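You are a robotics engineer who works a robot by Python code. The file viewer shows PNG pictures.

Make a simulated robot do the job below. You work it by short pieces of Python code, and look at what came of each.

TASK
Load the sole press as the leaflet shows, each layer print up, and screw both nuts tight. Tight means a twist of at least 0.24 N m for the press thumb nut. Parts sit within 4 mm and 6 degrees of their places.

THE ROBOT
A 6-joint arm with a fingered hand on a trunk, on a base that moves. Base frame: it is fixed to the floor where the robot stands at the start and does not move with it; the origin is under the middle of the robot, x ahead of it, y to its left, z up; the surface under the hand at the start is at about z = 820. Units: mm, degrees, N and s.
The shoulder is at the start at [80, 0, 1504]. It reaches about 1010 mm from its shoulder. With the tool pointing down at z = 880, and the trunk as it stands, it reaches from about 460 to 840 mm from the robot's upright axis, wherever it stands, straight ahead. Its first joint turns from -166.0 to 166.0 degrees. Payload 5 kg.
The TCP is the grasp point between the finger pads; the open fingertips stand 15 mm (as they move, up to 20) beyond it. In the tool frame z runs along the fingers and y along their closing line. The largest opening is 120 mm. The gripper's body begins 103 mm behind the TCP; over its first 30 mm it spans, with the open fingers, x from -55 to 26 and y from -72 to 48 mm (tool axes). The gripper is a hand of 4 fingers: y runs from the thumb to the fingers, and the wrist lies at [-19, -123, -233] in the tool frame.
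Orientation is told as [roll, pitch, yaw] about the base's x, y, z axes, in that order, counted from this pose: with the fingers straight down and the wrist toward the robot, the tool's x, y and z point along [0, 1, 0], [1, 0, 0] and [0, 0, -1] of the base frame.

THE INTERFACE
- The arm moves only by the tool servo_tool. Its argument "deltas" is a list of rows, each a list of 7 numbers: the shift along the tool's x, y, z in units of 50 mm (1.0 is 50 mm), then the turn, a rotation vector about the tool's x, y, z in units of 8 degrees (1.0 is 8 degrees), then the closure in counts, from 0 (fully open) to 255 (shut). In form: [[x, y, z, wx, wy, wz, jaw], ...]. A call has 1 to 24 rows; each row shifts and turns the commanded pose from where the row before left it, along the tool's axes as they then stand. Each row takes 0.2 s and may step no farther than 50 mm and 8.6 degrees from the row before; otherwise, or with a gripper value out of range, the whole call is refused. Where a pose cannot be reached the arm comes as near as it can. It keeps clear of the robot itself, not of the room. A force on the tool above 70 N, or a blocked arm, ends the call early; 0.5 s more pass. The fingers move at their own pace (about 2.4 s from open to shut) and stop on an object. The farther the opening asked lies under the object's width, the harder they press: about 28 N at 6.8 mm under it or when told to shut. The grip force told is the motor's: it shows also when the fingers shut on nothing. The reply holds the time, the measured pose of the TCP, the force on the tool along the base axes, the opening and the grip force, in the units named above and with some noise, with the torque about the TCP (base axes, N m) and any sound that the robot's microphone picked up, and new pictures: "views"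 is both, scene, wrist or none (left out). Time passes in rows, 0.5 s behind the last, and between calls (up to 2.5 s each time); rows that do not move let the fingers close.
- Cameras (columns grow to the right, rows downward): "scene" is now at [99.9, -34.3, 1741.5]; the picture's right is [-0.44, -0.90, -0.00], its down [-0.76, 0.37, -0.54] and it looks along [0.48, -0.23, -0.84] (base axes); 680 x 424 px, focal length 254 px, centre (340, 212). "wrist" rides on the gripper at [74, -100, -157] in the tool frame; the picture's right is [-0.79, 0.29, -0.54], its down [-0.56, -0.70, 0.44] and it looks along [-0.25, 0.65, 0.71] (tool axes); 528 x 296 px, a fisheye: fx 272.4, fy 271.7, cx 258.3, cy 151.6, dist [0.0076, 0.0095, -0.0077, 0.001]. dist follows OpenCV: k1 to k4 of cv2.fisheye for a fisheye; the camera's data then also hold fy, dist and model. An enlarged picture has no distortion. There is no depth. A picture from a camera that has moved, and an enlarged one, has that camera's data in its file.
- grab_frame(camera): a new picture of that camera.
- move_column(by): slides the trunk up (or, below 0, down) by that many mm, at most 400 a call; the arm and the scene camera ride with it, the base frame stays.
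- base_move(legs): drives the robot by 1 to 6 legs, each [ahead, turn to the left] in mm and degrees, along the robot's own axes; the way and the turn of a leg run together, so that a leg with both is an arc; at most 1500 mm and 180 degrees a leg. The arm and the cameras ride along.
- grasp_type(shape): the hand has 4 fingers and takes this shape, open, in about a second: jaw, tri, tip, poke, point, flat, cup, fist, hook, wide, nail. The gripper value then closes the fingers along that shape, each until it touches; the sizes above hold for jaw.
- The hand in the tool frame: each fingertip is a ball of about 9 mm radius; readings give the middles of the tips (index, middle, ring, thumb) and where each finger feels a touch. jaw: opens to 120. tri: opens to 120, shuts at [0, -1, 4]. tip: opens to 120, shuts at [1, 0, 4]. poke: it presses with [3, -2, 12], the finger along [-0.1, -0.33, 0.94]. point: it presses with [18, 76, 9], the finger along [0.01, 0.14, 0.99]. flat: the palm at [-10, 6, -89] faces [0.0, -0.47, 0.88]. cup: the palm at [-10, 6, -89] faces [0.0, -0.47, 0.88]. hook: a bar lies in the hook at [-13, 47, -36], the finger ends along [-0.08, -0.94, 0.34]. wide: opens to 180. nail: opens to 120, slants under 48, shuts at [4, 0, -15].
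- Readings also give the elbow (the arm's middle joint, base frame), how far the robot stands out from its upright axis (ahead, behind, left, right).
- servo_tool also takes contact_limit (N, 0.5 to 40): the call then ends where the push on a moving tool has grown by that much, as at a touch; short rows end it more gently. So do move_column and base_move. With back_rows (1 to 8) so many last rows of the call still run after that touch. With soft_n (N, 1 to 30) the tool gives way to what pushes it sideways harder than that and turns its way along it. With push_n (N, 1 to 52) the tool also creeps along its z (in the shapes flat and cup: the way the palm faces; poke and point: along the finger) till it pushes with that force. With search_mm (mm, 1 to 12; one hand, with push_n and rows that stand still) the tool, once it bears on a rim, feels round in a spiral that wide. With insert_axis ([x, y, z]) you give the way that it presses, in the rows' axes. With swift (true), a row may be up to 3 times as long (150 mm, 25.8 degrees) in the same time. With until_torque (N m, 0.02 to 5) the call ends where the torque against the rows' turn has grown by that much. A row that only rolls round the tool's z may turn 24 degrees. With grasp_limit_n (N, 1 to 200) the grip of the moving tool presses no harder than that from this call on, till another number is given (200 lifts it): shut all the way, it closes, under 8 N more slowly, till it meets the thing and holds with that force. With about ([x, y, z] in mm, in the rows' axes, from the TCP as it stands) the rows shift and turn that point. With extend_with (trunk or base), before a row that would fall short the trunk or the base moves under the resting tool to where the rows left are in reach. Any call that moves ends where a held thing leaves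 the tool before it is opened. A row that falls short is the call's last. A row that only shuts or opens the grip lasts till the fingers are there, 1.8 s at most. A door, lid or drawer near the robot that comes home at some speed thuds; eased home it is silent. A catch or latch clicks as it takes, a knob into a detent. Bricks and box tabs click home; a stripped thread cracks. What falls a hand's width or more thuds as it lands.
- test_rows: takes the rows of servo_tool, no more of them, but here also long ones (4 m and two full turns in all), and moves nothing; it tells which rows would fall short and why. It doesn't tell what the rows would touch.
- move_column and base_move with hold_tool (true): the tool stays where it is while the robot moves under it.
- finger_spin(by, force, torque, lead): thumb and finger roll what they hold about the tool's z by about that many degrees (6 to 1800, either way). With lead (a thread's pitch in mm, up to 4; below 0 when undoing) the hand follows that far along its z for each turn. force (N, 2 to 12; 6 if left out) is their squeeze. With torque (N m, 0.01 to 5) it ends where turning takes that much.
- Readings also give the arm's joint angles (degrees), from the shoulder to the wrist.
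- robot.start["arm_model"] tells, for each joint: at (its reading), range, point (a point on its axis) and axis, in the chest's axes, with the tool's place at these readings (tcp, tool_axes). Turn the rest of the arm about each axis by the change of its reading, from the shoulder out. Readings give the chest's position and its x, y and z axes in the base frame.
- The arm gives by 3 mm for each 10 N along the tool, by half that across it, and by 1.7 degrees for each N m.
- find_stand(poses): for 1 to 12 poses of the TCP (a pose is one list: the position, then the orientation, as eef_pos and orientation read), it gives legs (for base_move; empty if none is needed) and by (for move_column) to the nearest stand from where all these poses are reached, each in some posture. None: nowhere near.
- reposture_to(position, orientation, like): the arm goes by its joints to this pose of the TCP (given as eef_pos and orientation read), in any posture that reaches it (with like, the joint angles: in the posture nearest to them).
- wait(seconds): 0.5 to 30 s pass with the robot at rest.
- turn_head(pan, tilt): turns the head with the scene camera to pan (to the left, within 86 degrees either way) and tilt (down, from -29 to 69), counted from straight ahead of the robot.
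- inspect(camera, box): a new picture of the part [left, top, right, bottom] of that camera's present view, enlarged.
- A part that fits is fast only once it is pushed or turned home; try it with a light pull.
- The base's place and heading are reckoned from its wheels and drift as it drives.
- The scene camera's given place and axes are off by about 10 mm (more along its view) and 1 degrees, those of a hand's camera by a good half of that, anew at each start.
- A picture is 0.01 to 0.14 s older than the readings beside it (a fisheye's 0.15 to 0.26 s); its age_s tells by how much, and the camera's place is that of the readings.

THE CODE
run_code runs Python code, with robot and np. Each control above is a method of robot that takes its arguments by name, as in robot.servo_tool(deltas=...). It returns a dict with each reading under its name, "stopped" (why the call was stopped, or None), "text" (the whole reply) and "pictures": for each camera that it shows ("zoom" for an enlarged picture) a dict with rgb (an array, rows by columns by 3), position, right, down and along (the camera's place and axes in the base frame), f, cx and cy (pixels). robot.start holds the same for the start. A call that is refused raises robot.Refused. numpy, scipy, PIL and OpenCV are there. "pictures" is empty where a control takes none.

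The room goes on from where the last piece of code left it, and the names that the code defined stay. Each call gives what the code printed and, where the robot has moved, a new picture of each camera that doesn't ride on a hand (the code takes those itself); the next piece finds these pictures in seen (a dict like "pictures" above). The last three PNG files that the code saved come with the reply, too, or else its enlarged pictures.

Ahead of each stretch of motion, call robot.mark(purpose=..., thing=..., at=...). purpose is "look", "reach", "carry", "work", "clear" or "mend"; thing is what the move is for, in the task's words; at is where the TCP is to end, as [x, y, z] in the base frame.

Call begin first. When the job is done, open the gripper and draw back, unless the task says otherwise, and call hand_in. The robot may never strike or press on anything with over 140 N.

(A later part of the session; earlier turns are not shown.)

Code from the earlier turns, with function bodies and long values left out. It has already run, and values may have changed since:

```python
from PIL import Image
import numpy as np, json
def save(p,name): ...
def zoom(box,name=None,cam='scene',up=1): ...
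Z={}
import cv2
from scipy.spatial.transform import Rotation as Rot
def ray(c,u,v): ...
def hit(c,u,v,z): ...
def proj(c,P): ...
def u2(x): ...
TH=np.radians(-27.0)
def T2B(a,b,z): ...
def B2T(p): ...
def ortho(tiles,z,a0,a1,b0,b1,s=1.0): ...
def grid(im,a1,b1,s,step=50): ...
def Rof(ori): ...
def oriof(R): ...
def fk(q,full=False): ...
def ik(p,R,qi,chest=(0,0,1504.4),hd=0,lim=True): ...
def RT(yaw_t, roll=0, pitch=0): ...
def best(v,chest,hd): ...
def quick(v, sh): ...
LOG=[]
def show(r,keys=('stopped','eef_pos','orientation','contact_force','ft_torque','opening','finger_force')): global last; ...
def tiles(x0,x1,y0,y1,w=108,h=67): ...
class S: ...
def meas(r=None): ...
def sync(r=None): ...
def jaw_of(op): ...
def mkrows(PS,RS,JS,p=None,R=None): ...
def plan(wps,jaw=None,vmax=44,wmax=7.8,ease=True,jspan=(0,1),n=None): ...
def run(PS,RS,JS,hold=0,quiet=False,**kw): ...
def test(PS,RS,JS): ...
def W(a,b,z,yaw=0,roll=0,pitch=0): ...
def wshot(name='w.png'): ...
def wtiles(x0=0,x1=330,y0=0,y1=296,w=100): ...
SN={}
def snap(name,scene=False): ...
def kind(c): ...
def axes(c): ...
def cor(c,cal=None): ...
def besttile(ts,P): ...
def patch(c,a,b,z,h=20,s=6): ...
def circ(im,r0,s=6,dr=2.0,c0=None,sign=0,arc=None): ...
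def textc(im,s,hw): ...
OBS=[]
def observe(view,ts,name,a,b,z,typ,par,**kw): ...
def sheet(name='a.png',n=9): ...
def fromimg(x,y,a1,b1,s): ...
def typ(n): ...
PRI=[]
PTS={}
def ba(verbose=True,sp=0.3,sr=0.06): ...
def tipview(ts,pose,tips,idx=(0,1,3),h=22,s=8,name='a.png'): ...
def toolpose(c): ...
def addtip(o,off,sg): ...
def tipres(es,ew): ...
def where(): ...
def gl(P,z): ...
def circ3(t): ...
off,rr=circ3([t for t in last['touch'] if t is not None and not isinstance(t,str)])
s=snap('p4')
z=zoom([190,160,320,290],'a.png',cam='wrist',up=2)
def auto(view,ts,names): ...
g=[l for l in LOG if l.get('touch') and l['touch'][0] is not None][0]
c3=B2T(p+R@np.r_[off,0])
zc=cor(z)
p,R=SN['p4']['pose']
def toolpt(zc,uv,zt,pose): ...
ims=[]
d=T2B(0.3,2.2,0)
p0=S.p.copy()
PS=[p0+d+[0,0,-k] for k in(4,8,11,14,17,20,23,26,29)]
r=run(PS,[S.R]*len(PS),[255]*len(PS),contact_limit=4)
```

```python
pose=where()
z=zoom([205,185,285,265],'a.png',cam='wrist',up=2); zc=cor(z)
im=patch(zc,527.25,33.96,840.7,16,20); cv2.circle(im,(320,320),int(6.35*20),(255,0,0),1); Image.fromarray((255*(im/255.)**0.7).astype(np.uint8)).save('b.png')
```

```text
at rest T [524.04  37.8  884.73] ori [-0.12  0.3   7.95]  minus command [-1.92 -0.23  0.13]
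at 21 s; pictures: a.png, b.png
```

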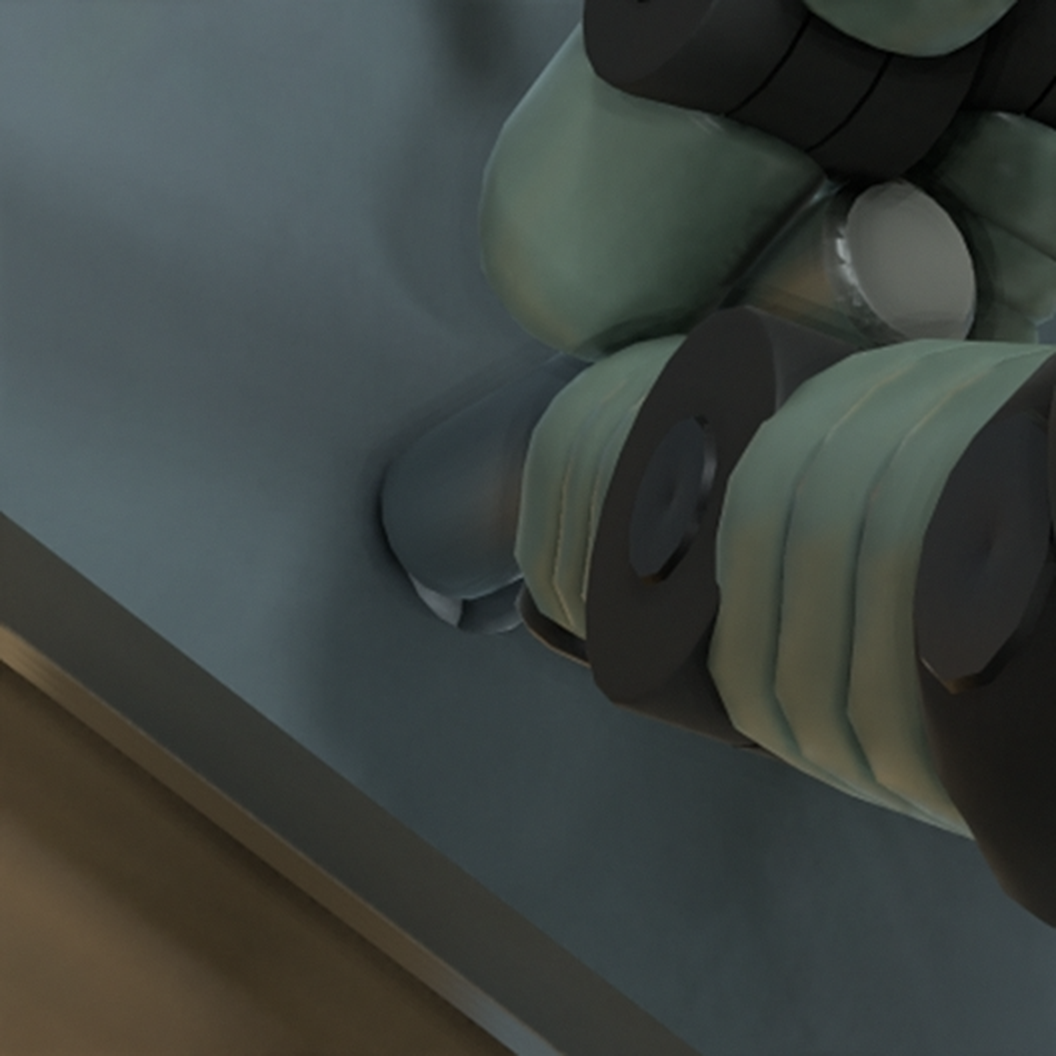

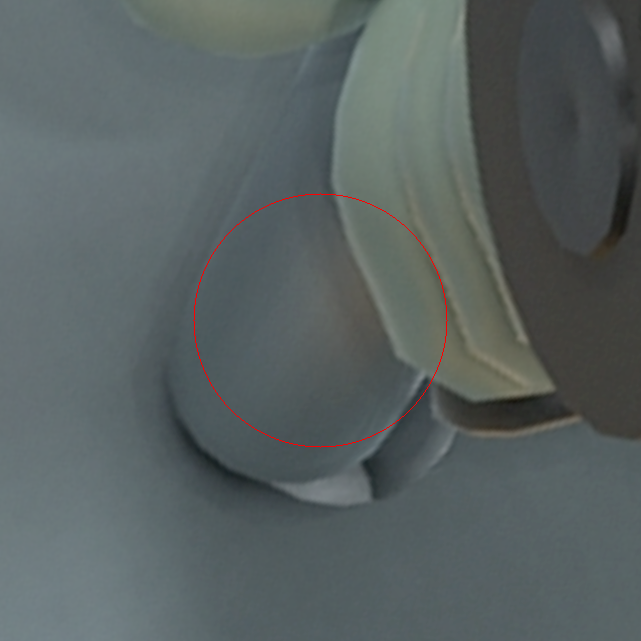

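```python
s=snap('p5'); s['pose']=toolpose(s['full'])
tc=[cor(t) for t in s['w']]
for n in ('hFR','pBR','pFL','sL'):
    t,par=typ(n); o=observe('p5',tc,n,*PTS[n],'c',{'h':6.35,'p':4.45,'s':4.0}[n[0]],dr=3); print(n,np.array(o[:2])-PTS[n][:2],o[2])
OBS[:]=[o for o in OBS if o['view']!='p5']; sheet('b.png')
r=run([S.p+T2B(-0.2,-2.4,0)],[S.R],[255])
r=run([S.p]*3,[S.R]*3,[255]*3,push_n=6,search_mm=3); print(r['text'])
```

```text
hFR [-2.91 -1.07] 6.369130297634406
pBR [-2.74 -1.18] 4.738110482140889
pFL [-3.03 -0.82] 5.378149197615204
sL [-2.99 -1.23] 3.937359041603028
{'stopped': None, 'eef_pos': [484.5, -206.7, 884.3], 'orientation': [-0.2, 0.2, -18.8], 'contact_force': [0.5, 0.0, -0.6], 'ft_torque': [-0.03, 0.01, -0.07], 'opening': 1.5, 'finger_force': 11.8} T [525.5  35.8 884.3]
  > touch: [[3.8, 2.5, 3.7], [-6.1, 6.3, 3.4], -, [-1.1, -3.8, 2.9]]
{'stopped': None, 'eef_pos': [481.0, -206.3, 867.5], 'orientation': [-0.8, -1.0, -18.8], 'contact_force': [1.1, 0.0, 5.8], 'ft_torque': [-0.03, -0.02, 0.0], 'opening': 3.9, 'finger_force': 12.0} T [522.2  34.6 867.5]
  > touch: [[3.9, 2.4, 2.6], [-7.0, 7.4, 4.4], -, [-0.3, -2.2, 1.3]]
  > the tool went since the first touch: [-4.3, 0.9, -1.7]
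time_s: 39.4
eef_pos: [481.0, -206.3, 867.5]
orientation: [-0.8, -1.0, -18.8]
contact_force: [1.1, 0.0, 5.8]
mean force: [-0.54, -0.1, 3.19]
ft_torque: [-0.03, -0.02, 0.0]
opening: 3.9
finger_force: 12.0
shape: tri
fingertips: [[10.3, 2.3, 2.8], [-12.0, 10.2, 4.3], [-33.1, -4.0, -78.0], [0.8, -8.8, 1.9]]
touch: [[3.9, 2.4, 2.6], [-7.0, 7.4, 4.4], -, [-0.3, -2.2, 1.3]]
joint angles: [5.1, -16.9, 0.0, 133.3, 6.1, -79.0, -10.3]
elbow: [75.8, -19.5, 982.6]
joints allow a turn about the tool's z of: [0.0, -70.0]
the tool went since the first touch: [-4.3, 0.9, -1.7]
trunk travel left (down, up): [-663.0, 177.0]
robot x, y, heading: [76.6, -31.3, -24.7]
stands out: [505.0, 296.0, 338.0, 338.0]
chest position: [74.1, -29.7, 1383.9]
chest axes: [[0.9092, -0.4165, 0.0004], [0.4165, 0.9092, -0.0001], [-0.0004, 0.0002, 1.0]]
head pan, tilt: [-0.1, 55.0]
at 39 s; pictures: scene, w.png, b.png
```

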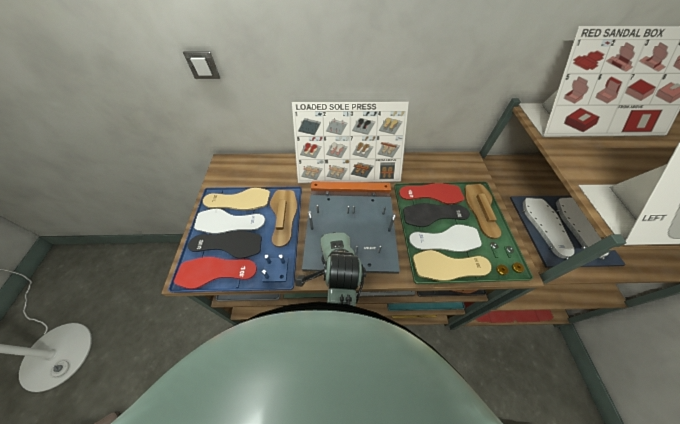

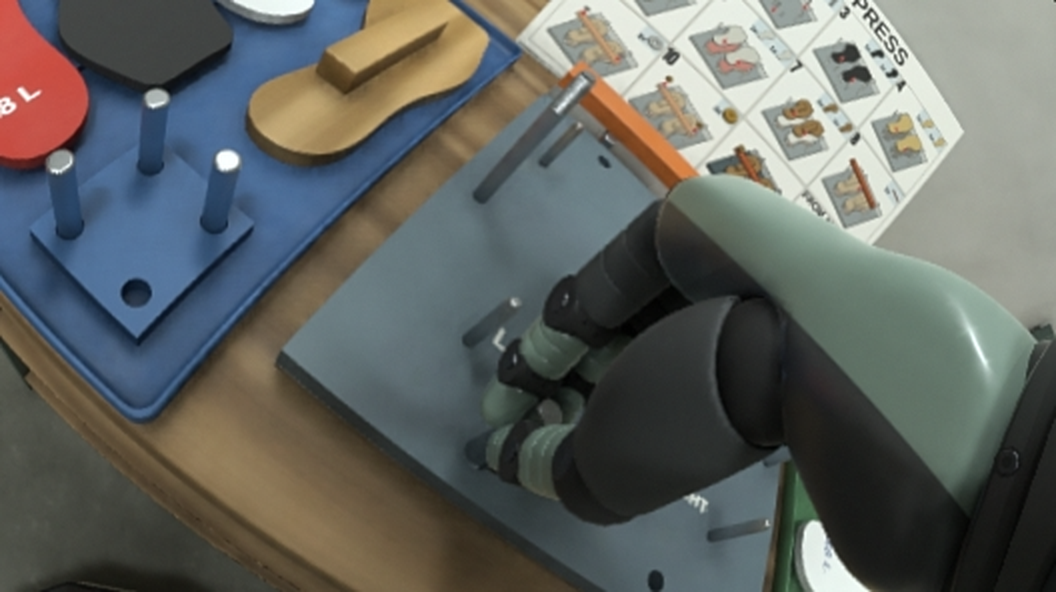

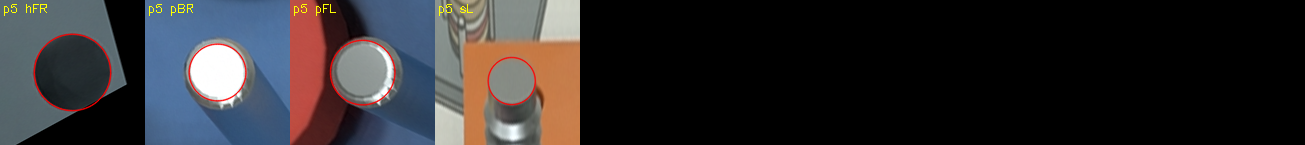

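```python
r=run([S.p]*5,[S.R]*5,[255]*5,push_n=15); print(r.get('mean force'))
r=run([S.p+[0,0,3],S.p+[0,0,6.5]],[S.R]*2,[255]*2,hold=3); print(r.get('mean force'))
z=zoom([205,185,285,265],'a.png',cam='wrist',up=2)
```

```text
{'stopped': None, 'eef_pos': [481.5, -206.3, 867.2], 'orientation': [-0.8, -1.0, -18.8], 'contact_force': [0.1, 0.4, 7.8], 'ft_torque': [-0.05, -0.06, 0.03], 'opening': 3.9, 'finger_force': 12.1} T [522.7  34.8 867.2]
  > touch: [[3.7, 2.7, 3.2], [-7.1, 7.0, 3.8], -, [0.1, -1.9, 2.1]]
  > out of reach, approached as far as the arm can: row 1 (row 1: the arm would meet the robot's body; short by 0.0 mm and 0.0 degrees)
None
{'stopped': None, 'eef_pos': [480.7, -206.6, 870.0], 'orientation': [-0.8, -0.7, -18.8], 'contact_force': [1.7, -0.2, -0.7], 'ft_torque': [0.01, 0.0, 0.01], 'opening': 3.9, 'finger_force': 12.4} T [522.1  34.2 870. ]
  > touch: [[3.9, 3.8, 2.8], [-6.6, 6.9, 3.9], -, [0.1, -2.1, 2.3]]
  off command by [-0.8 -0.3 -3.7]
[0.56, -0.6, -0.76]
at 41 s; pictures: scene, a.png
```

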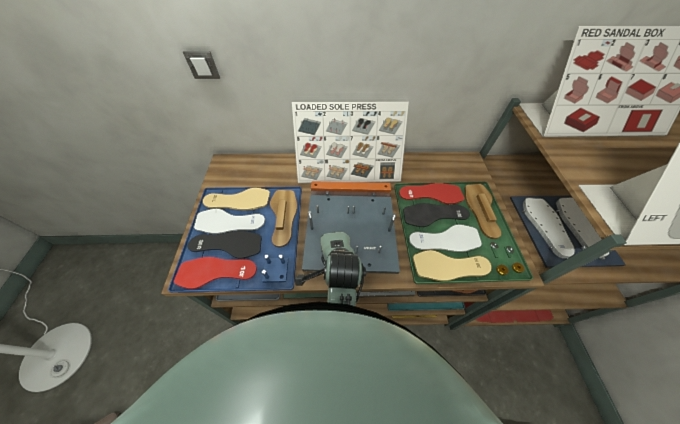

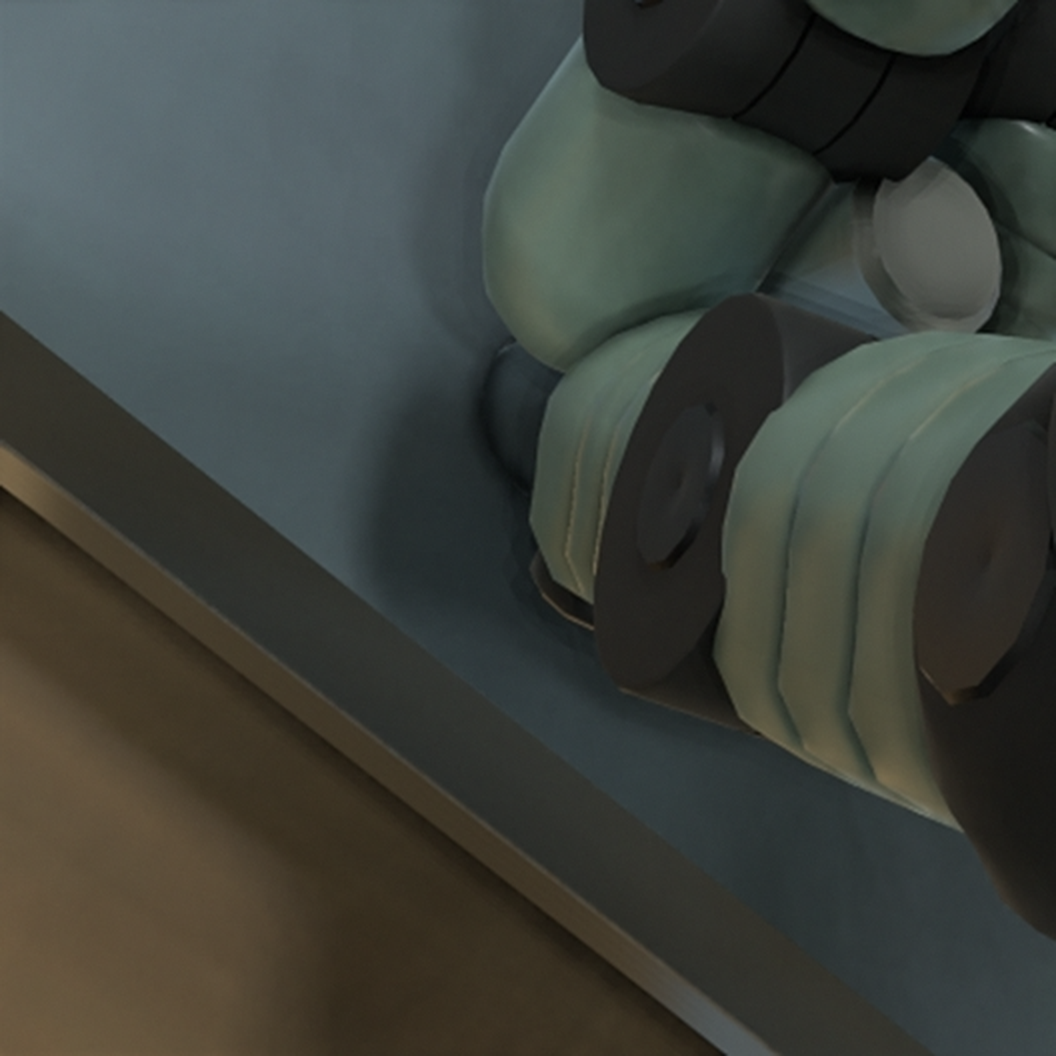

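```python
sync()
def release(op,up=0,rows=2):
    j=jaw_of(op); return run([S.p],[S.R],[j])
robot.mark(purpose='clear',thing='first locating pin',at=list(S.p+[0,0,35]))
r=release(28)
def pin_pose(n,yaw,z=868):
    R=RT(yaw); return T2B(PTS[n][0]+0.8,PTS[n][1]-0.3,z)-R@np.array([-0.5,2.4,0]),R
robot.mark(purpose='reach',thing='second locating pin',at=list(pin_pose('pBR',38)[0]))
g,R=pin_pose('pBR',38)
pl=plan([(S.p+[0,0,20],S.R),(S.p+T2B(3,8,42),RT(10)),W(535,120,922,24),(g+T2B(0,-5,42),RT(37)),(g+[0,0,20],R),(g,R)],vmax=36); print(test(*pl))
r=run(*pl,hold=1)
r=run([S.p],[S.R],[255],grasp_limit_n=14)
def touchc():
    t=[t for t in last['touch'] if t is not None]; return circ3(t)
print(touchc())
```

```text
{'stopped': None, 'eef_pos': [480.6, -206.4, 870.4], 'orientation': [-0.8, -0.7, -18.8], 'contact_force': [0.9, 0.2, -0.7], 'ft_torque': [-0.03, -0.03, 0.0], 'opening': 26.6, 'finger_force': 0.1} T [521.9  34.3 870.4]
every row is in reach
fingertips at the last pose, as now bent (base frame): [[582.0, -55.0, 864.0], [587.0, -76.0, 863.0], [559.0, -104.0, 934.0], [538.0, -74.0, 864.0]]
{'stopped': None, 'eef_pos': [561.3, -71.5, 868.7], 'orientation': [0.1, 0.3, 10.8], 'contact_force': [-0.6, 0.2, 1.0], 'ft_torque': [0.0, 0.0, 0.0], 'opening': 26.9, 'finger_force': 0.1} T [532.6 191.1 868.7]
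  off command by [-0.4  -2.06  0.7 ]
{'stopped': None, 'eef_pos': [561.1, -71.3, 868.7], 'orientation': [0.2, 0.2, 10.8], 'contact_force': [-0.3, 0.0, -0.3], 'ft_torque': [0.01, -0.02, -0.01], 'opening': 1.0, 'finger_force': 13.6} T [532.3 191.2 868.7]
  > touch: [[7.5, 7.1, 4.6], [-4.7, 4.0, 1.8], -, [-0.6, -1.6, 2.9]]
  off command by [-0.6  -1.86  0.7 ]
(array([1.7 , 4.38]), np.float64(6.408106062480481))
at 46 s; pictures: scene
```

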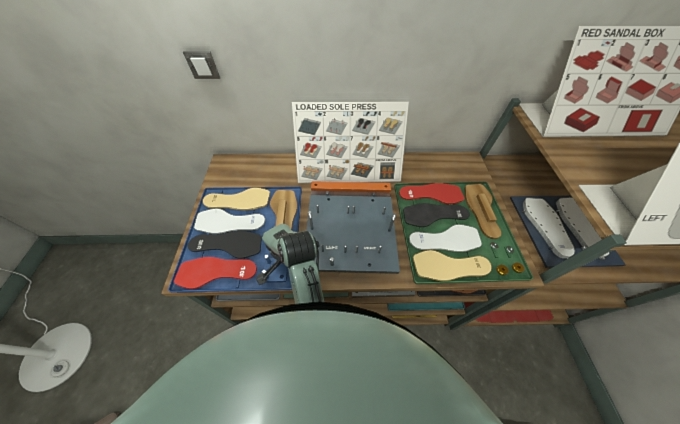

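```python
sync(); off=touchc()[0]
robot.mark(purpose='carry',thing='second locating pin',at=list(T2B(*PTS['hFR'][:2],872)))
R=RT(36); tgt=T2B(*PTS['hFR'][:2],890)-R@np.r_[off,0]
pl=plan([(S.p+[0,0,16],S.R),(S.p+T2B(0,-4,36),S.R),W(528,110,936,37),W(527,20,940,36),(tgt+T2B(0,15,22),R),(tgt,R)],vmax=40); print(test(*pl))
r=run(*pl,hold=4); print(touchc())
def pinlook(hole,zt,name='a.png'):
    pose=where(); p,R=pose
    z=zoom([205,185,285,265],cam='wrist'); zc=cor(z); save(z,'b.png')
    t=touchc()[0]; P=B2T(p+R@np.r_[t,zt]); 
    im=patch(zc,*P,14,16); im=(255*(im/255.)**0.7).astype(np.uint8)
    cc,rr=circ(im,5.9,16,dr=2.0,arc=ARC[0]); v=im.copy(); cv2.circle(v,(int(cc[0]),int(cc[1])),int(rr*16),(255,0,0),1)
    Pb=P+[14-cc[1]/16,14-cc[0]/16,0]
    H=PTS[hole]; im2=patch(zc,*H,14,16); im2=(255*(im2/255.)**0.7).astype(np.uint8)
    c2,r2=circ(im2,6.35,16,dr=2.5,arc=ARC[1]); cv2.circle(im2,(int(c2[0]),int(c2[1])),int(r2*16),(255,0,0),1)
    Hb=H+[14-c2[1]/16,14-c2[0]/16,0]
    Image.fromarray(np.hstack([v,im2])).save(name)
    print('pin end',Pb,rr,'in tool',R.T@(T2B(*Pb)-p),'hole',Hb,r2,'shift',Hb-Pb); return Hb-Pb
ARC=[(40,190),(-10,180)]
d=pinlook('hFR',42.9+1.2)
```

```text
every row is in reach
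fingertips at the last pose, as now bent (base frame): [[437.0, -304.0, 884.0], [436.0, -328.0, 886.0], [426.0, -351.0, 961.0], [421.0, -319.0, 887.0]]
{'stopped': None, 'eef_pos': [429.3, -316.0, 888.1], 'orientation': [0.0, -0.1, 9.0], 'contact_force': [0.0, 0.3, -0.5], 'ft_torque': [0.02, -0.01, 0.0], 'opening': 0.1, 'finger_force': 14.1} T [526.  -86.7 888.1]
  > touch: [[7.1, 9.4, 4.6], [-4.6, 4.6, 1.7], -, [-1.4, 1.3, 3.2]]
  off command by [ 1.31  2.66 -1.9 ]
(array([1.23, 7.05]), np.float64(6.323411438521288))
at rest T [527.04 -86.16 888.09] ori [-0.02 -0.09 35.83]  minus command [ 1.03  3.47 -1.91]
pin end [531.75 -82.79 844.  ] 6.892029856674921 in tool [-0.02  5.71 44.1 ] hole [528.86 -85.65 840.72] 6.386252702984702 shift [-2.89 -2.86 -3.28]
at 49 s; pictures: scene, b.png, a.png
```

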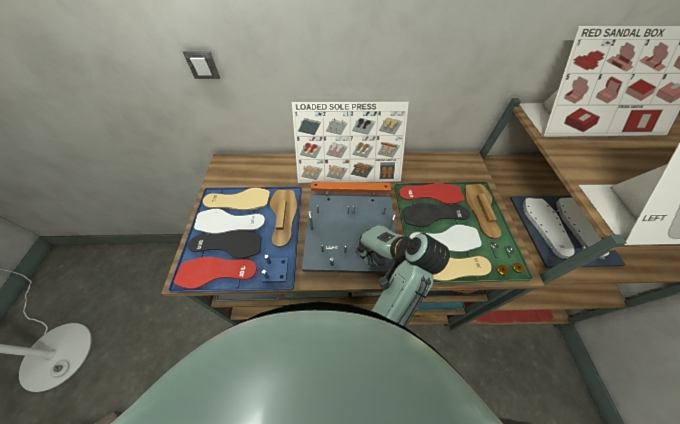

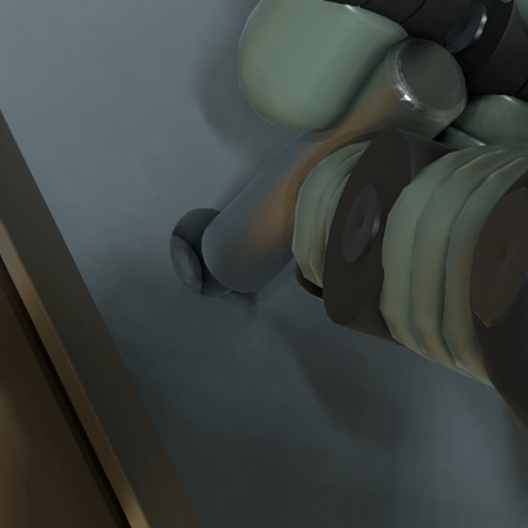

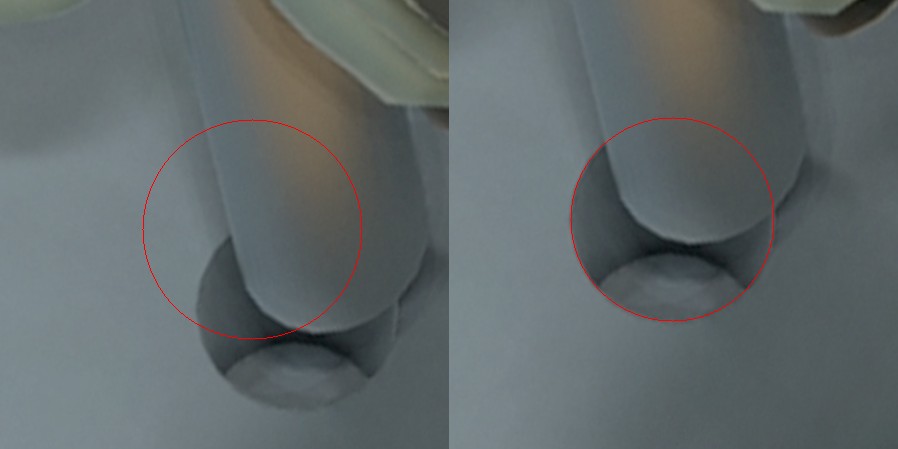

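```python
print(last['fingertips'])
pose=where(); p,R=pose; z=zoom([205,185,285,265],cam='wrist'); zc=cor(z)
P=B2T(p+R@np.r_[touchc()[0],44.1]); Pb=P+[14-238/16,14-333/16,0]; uvb=proj(zc,T2B(*Pb)); print(uvb)
top=toolpt(zc,(428,75),-8,pose); bot=toolpt(zc,uvb,43.5,pose); print(top,bot,np.linalg.norm(bot-top))
ax=(bot-top)/np.linalg.norm(bot-top); print('axis',ax,'at z=3',top+ax*(11/ax[2]))
Z['h3']=zoom([345,230,395,275],'a.png',up=2)
```

```text
[[13.7, 11.3, 4.6], [-11.2, 3.1, 2.4], [-32.0, -5.1, -78.7], [-1.2, -5.4, 2.5]]
at rest T [527.04 -86.16 888.09] ori [-0.02 -0.09 35.83]  minus command [ 1.03  3.47 -1.91]
[238.78 252.58]
[ 2.21  9.57 -8.  ] [-3.54  2.05 43.5 ] 52.3628837433418
axis [-0.11 -0.14  0.98] at z=3 [0.98 7.97 3.  ]
at 49 s; pictures: a.png
```

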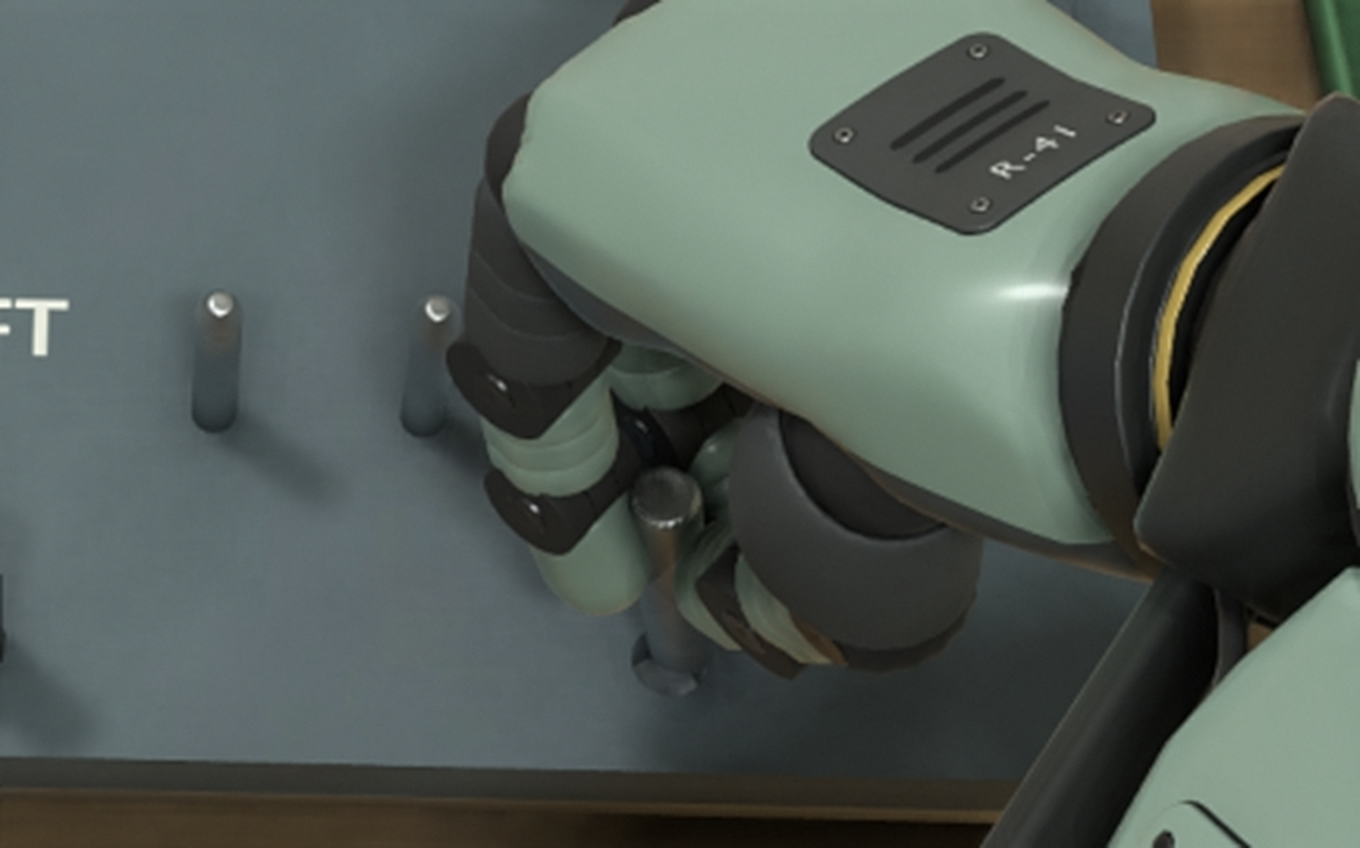

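```python
def upright(ax_tool,R):
    v=R@ax_tool; k=np.cross(v,[0,0,-1.]); s=np.linalg.norm(k)
    return Rot.from_rotvec(k/s*np.arcsin(s)).as_matrix()@R
top=np.array([2.6,9.1,-8.7]); ax=(bot-top)/np.linalg.norm(bot-top)
S.p,S.R=pose
R2=upright(ax,S.R); H=T2B(528.86,-85.65,844.5)
pl=plan([(H-R2@bot,R2)],n=3); print(test(*pl))
r=run(*pl,hold=3); print(touchc())
def pinpatch(bot,hole,name='a.png'):
    pose=where(); p,R=pose
    z=zoom([205,185,285,265],cam='wrist'); zc=cor(z); save(z,'b.png')
    P=B2T(p+R@bot); ims=[]
    for Q,rad in((P,5.95),(PTS[hole],6.35)):
        im=patch(zc,*Q,14,16); im=(255*(im/255.)**0.7).astype(np.uint8); cv2.circle(im,(224,224),int(rad*16),(255,0,0),1); ims.append(im)
    Image.fromarray(np.hstack(ims)).save(name); print('pin end',P,'hole',PTS[hole]); return zc,pose,P
zc,pose,P=pinpatch(bot,'hFR')
```

```text
every row is in reach
fingertips at the last pose, as now bent (base frame): [[432.0, -305.0, 887.0], [428.0, -331.0, 886.0], [415.0, -364.0, 961.0], [418.0, -323.0, 886.0]]
{'stopped': None, 'eef_pos': [424.7, -319.9, 887.7], 'orientation': [6.4, -7.6, 8.8], 'contact_force': [-0.4, 0.8, -0.1], 'ft_torque': [0.03, 0.03, 0.01], 'opening': 0.1, 'finger_force': 14.3} T [523.6 -92.2 887.7]
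  > touch: [[7.2, 8.9, 4.5], [-4.9, 3.9, 0.8], -, [-0.8, 0.9, 3.4]]
(array([0.76, 7.34]), np.float64(6.624280792108372))
at rest T [521.93 -93.35 887.55] ori [ 6.35 -7.57 35.6 ]  minus command [-1.45 -1.89  0.1 ]
pin end [527.5  -87.77 844.58] hole [528.56 -85.68 840.72]
at 50 s; pictures: scene, b.png, a.png
```

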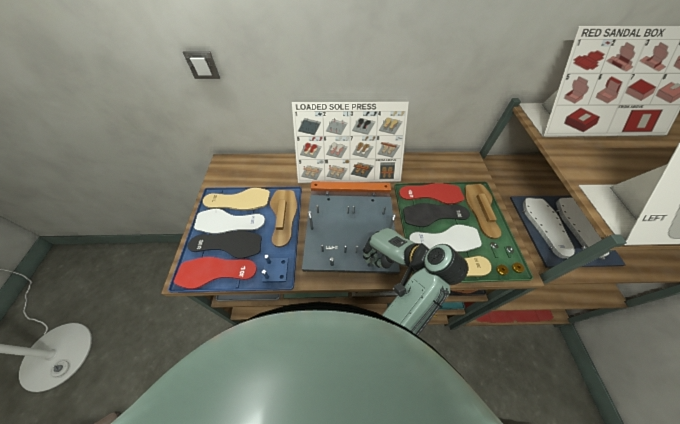

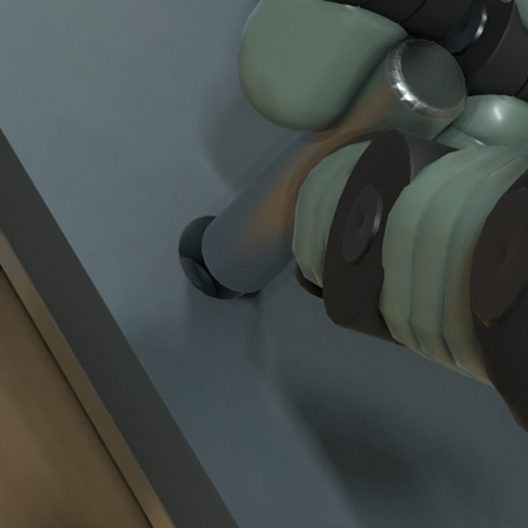

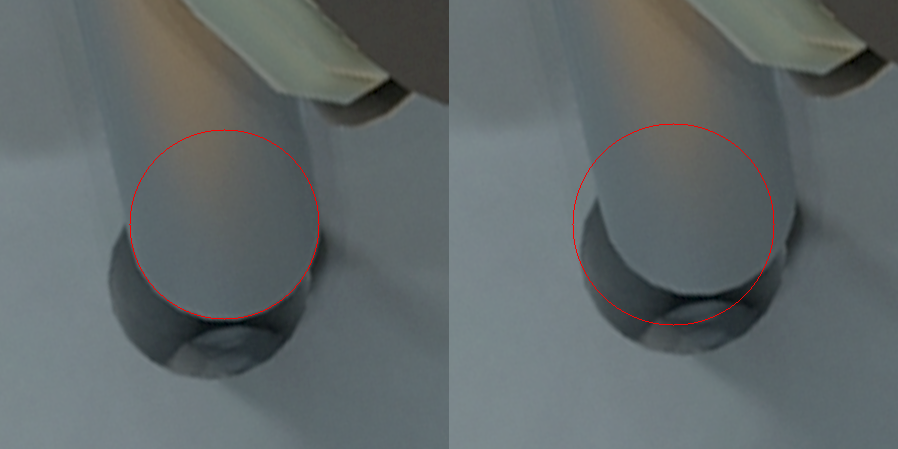

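```python
robot.mark(purpose='work',thing='second locating pin into its hole',at=list(S.p+[0,0,-15]))
def insert(d,depths,lim=5):
    p0=S.p.copy(); z0=last['eef_pos'][2]; PS=[p0+d+[0,0,-k] for k in depths]
    r=run(PS,[S.R]*len(PS),[S.jaw]*len(PS),contact_limit=lim); print('went down',z0-r['eef_pos'][2]); return r
r=insert(T2B(-0.6,1.3,0),(0.5,3,6,10,14,17,20))
```

```text
{'stopped': None, 'eef_pos': [421.6, -318.4, 869.6], 'orientation': [6.4, -7.7, 8.8], 'contact_force': [0.9, 1.2, 2.9], 'ft_torque': [0.03, -0.02, -0.03], 'opening': 0.1, 'finger_force': 13.8} T [520.2 -92.3 869.6]
  > touch: [[7.6, 9.3, 4.0], -, -, [-1.6, 1.5, 2.0]]
  off command by [-3.27 -0.73  2.14]
went down 18.100000000000023
at 52 s; pictures: scene
```

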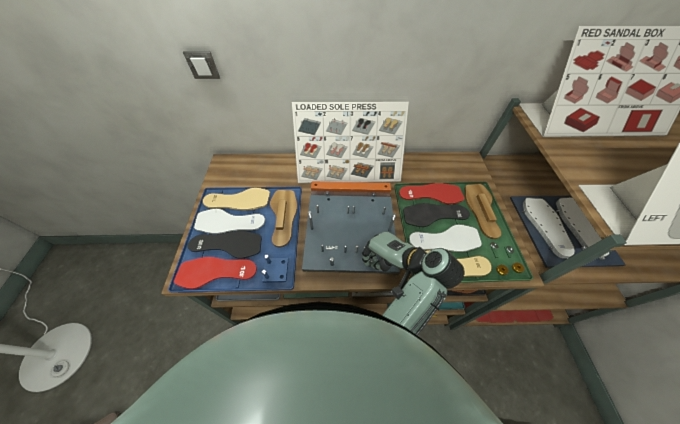

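```python
pose=where(); print(last['fingertips'],last['chest position'],last['joint angles'])
z=zoom([205,185,285,265],'b.png',cam='wrist',up=2)
z=zoom([345,235,395,278],'a.png',up=2)
```

```text
at rest T [521.93 -91.82 871.87] ori [ 6.37 -7.68 35.63]  minus command [-0.85 -1.66  4.41]
[[13.7, 11.3, 4.6], [-11.2, 3.1, 2.4], [-32.0, -5.1, -78.7], [-1.2, -5.4, 2.5]] [75.2, -28.8, 1384.0] [43.3, -1.9, 0.0, 116.2, 46.3, -102.7, -59.3]
at 52 s; pictures: b.png, a.png
```

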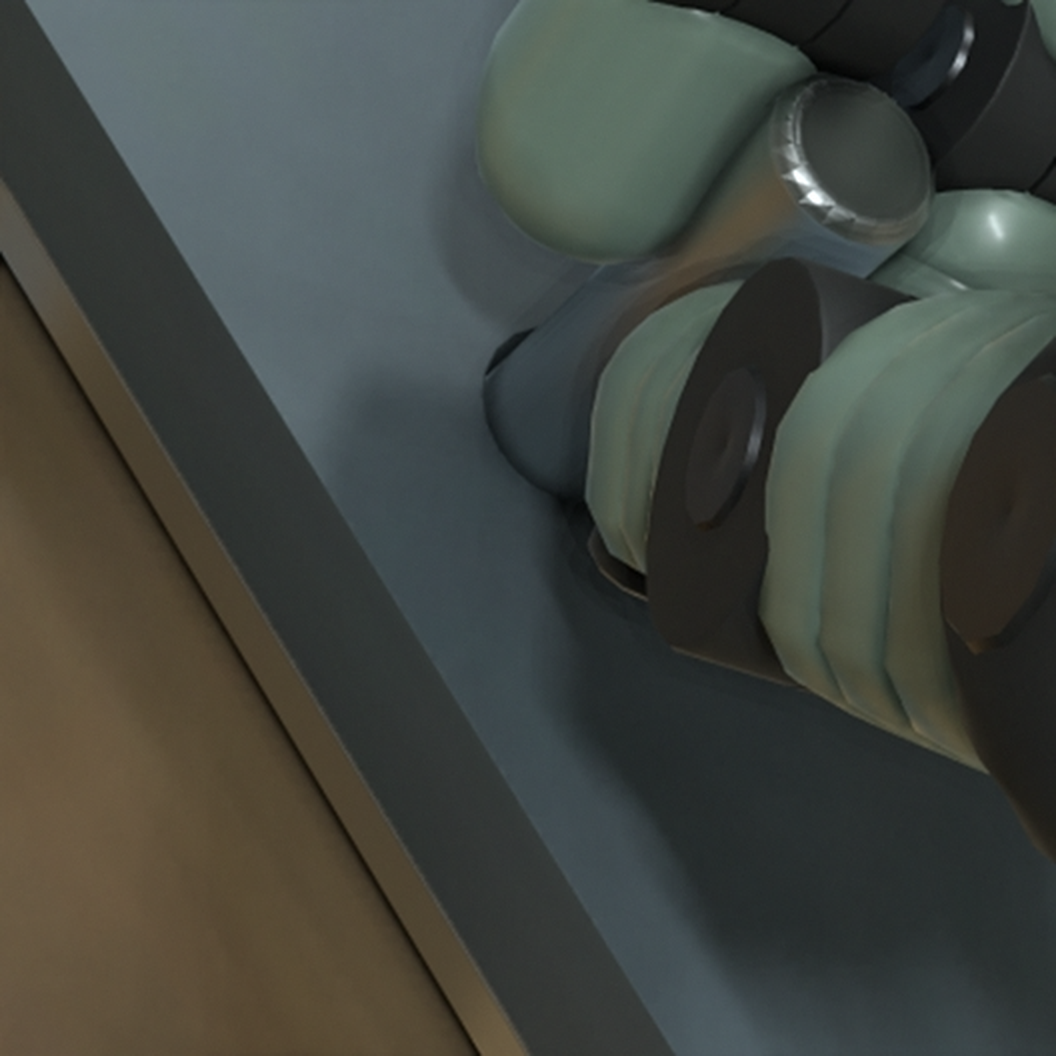

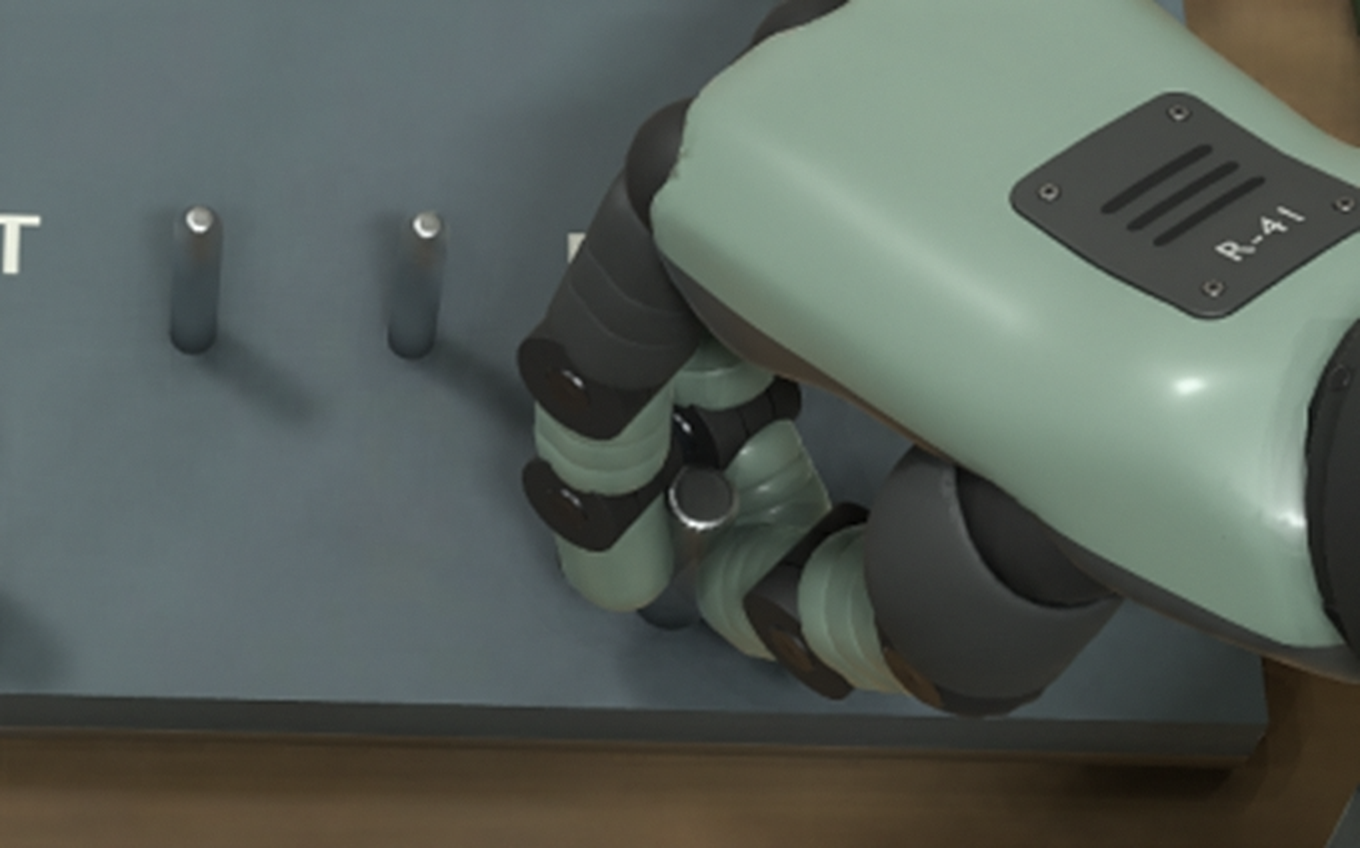

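```python
def fused(c=None):
    c=c or robot.grab_frame(camera='wrist')['pictures']['wrist']; pc,Rc=toolpose(c); pe,Re=meas()
    return (pc+pe)/2,Rot.from_matrix([Rc,Re]).mean().as_matrix(),(pe-pc)/2
for n in('p1','p2','p3','p4'):
    sh=(np.array(SN[n]['last']['eef_pos'])-toolpose(SN[n]['full'])[0])/2; print(n,sh)
    for o in OBS:
        if o['view']==n: o['cam']=dict(o['cam']); o['cam']['position']=np.array(o['cam']['position'])+sh
def snap(name,img='w.png'):
    c=robot.grab_frame(camera='wrist')['pictures']['wrist']; p,R,sh=fused(c)
    ts=wtiles()
    for t in ts: t['position']=np.array(t['position'])+sh
    SN[name]=dict(w=ts,full=c,pose=(p,R),last={k:v for k,v in last.items() if k!='pictures'},sh=sh)
    if img: Image.fromarray(c['rgb']).resize((1056,592),Image.LANCZOS).save(img)
    print(name,'pose T',B2T(p),'ori',oriof(R)-[0,0,np.degrees(TH)],'minus command',B2T(p-S.p),'eef-cam',B2T(2*sh))
    return SN[name]
S.p=S.p+T2B(-1.2,-1.4,1.0)
robot.mark(purpose='clear',thing='second locating pin',at=list(S.p+[0,0,35]))
r=release(28)
g,R=pin_pose('pFL',38)
robot.mark(purpose='reach',thing='third locating pin',at=list(g))
pl=plan([(S.p+[0,0,18],S.R),(S.p+T2B(0,8,44),RT(36,3,0)@Rot.identity().as_matrix() if False else Rot.from_matrix([S.R,R]).mean().as_matrix()),W(520,40,928,38),W(490,180,918,38),(g+[0,0,30],R)],vmax=42); print(test(*pl))
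r=run(*pl,hold=2)
s=snap('p6')
tc=[cor(t) for t in s['w']]
o=observe('p6',tc,'pFL',*PTS['pFL'],'c',4.45,dr=2); print(o)
for n in('redL','whR','blkR'): print(n,np.array(observe('p6',tc,n,*PTS[n],'t',(21,10))[:2])-PTS[n][:2])
sheet('a.png')
```

```text
p1 [ 0.01 -0.72 -0.47]
p2 [-0.47  0.23 -0.18]
p3 [-0.26  0.18 -0.89]
p4 [-0.27  0.41  0.21]
{'stopped': None, 'eef_pos': [422.8, -318.9, 869.5], 'orientation': [6.4, -7.6, 8.8], 'contact_force': [0.2, -0.4, 0.5], 'ft_torque': [-0.03, 0.0, -0.02], 'opening': 29.6, 'finger_force': 0.1} T [521.5 -92.2 869.5]
every row is in reach
fingertips at the last pose, as now bent (base frame): [[553.0, 7.0, 893.0], [558.0, -15.0, 893.0], [531.0, -43.0, 963.0], [509.0, -13.0, 895.0]]
{'stopped': None, 'eef_pos': [533.5, -7.7, 897.7], 'orientation': [0.0, 0.0, 11.1], 'contact_force': [0.4, -0.7, -0.7], 'ft_torque': [-0.04, -0.01, 0.0], 'opening': 28.9, 'finger_force': 0.1} T [478.8 235.3 897.7]
p6 pose T [478.32 235.2  898.27] ori [-0.01  0.08 38.07] minus command [-0.83  0.66  0.27] eef-cam [ 1.05  0.29 -1.15]
(np.float64(479.28944366729996), np.float64(234.77145441169387), np.float64(5.143689688558777))
redL [-1.77 -0.42]
whR [ 9.44 -4.76]
blkR [-3.13 -2.09]
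at 56 s; pictures: scene, w.png, a.png
```

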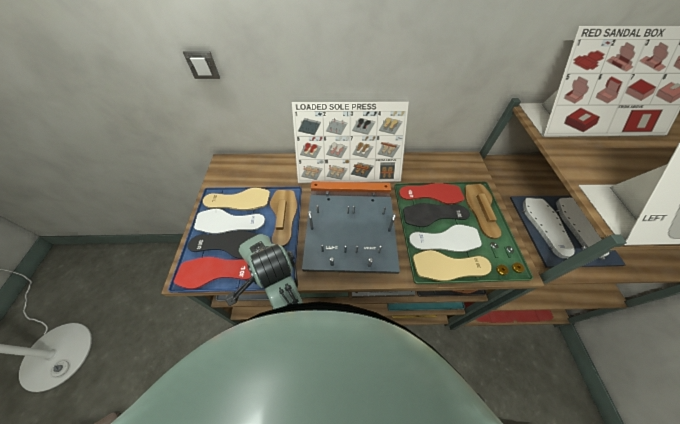

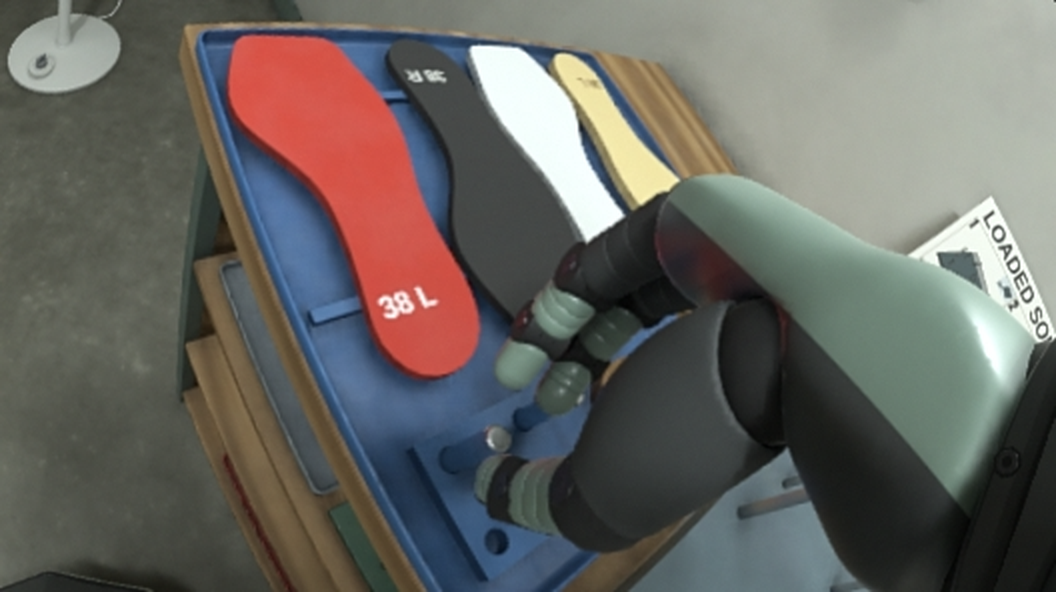

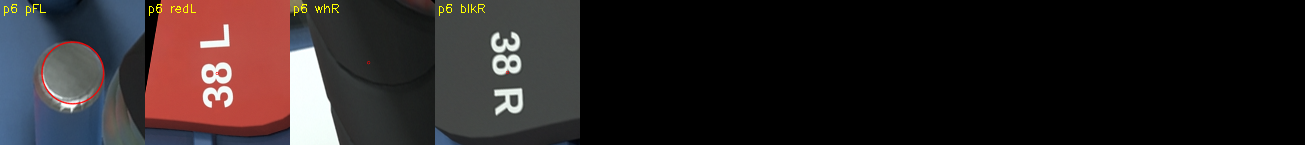

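```python
OBS[:]=[o for o in OBS if not(o['view']=='p6' and o['name'] in('whR','pFL'))]
g=S.p+T2B(-1.5,-0.5,-30)
r=run(*plan([(g,S.R)],n=3),hold=1)
r=run([S.p],[S.R],[255],grasp_limit_n=11); off=touchc()[0]; print(touchc(),r['fingertips']); ZG=S.p[2]
robot.mark(purpose='carry',thing='third locating pin',at=list(T2B(*PTS['hBL'][:2],872)))
R=RT(10); tgt=T2B(*PTS['hBL'][:2],891)-R@np.r_[off,0]
pl=plan([(S.p+[0,0,16],S.R),(S.p+T2B(0,-3,36),S.R),W(520,150,940,28),W(590,55,942,16),W(700,42,938,10),(tgt+T2B(-12,-3,20),R),(tgt,R)],vmax=42); print(test(*pl))
r=run(*pl,hold=3); print(touchc(),r['fingertips'])
zc,pose,P=pinpatch(np.r_[touchc()[0],43.2],'hBL')
```

```text
{'stopped': None, 'eef_pos': [531.7, -6.1, 866.8], 'orientation': [0.1, 0.0, 11.2], 'contact_force': [0.2, 0.1, 0.0], 'ft_torque': [0.01, -0.04, -0.01], 'opening': 28.9, 'finger_force': 0.1} T [476.5 236.  866.8]
  off command by [-0.14  2.22 -1.2 ]
{'stopped': None, 'eef_pos': [531.6, -6.0, 867.1], 'orientation': [0.1, -0.1, 11.2], 'contact_force': [0.1, 0.1, -0.2], 'ft_torque': [0.0, 0.02, -0.03], 'opening': 3.1, 'finger_force': 7.4} T [476.4 236.  867.1]
  > touch: [[5.9, 6.8, 5.5], [-5.3, 2.2, 2.9], -, [0.8, -3.1, 3.3]]
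  off command by [-0.24  2.32 -0.9 ]
(array([0.86, 3.13]), np.float64(6.232017173949729)) [[10.7, 9.5, 4.7], [-12.0, 3.2, 3.4], [-33.2, -7.7, -71.1], [0.1, -11.2, 2.6]]
every row is in reach
fingertips at the last pose, as now bent (base frame): [[740.0, -296.0, 887.0], [727.0, -316.0, 889.0], [710.0, -332.0, 963.0], [717.0, -300.0, 890.0]]
{'stopped': None, 'eef_pos': [728.8, -303.8, 891.3], 'orientation': [0.0, -0.2, -16.6], 'contact_force': [0.0, 0.7, 0.3], 'ft_torque': [0.03, -0.02, 0.01], 'opening': 0.1, 'finger_force': 7.2} T [787.3  60.2 891.3]
  > touch: [[6.8, 6.0, 5.5], [-4.8, 3.4, 4.2], -, [-0.1, -3.7, 2.7]]
  off command by [ 1.87 -0.14  0.3 ]
(array([1.5 , 2.47]), np.float64(6.369809400758508)) [[11.4, 8.4, 4.3], [-11.9, 2.9, 4.5], [-33.2, -5.5, -77.7], [0.4, -10.5, 3.1]]
at rest T [786.98  60.61 890.71] ori [-0.01 -0.17 10.29]  minus command [ 1.42  1.15 -0.29]
pin end [789.26  62.55 847.52] hole [788.49  60.85 840.71]
at 62 s; pictures: scene, b.png, a.png
```

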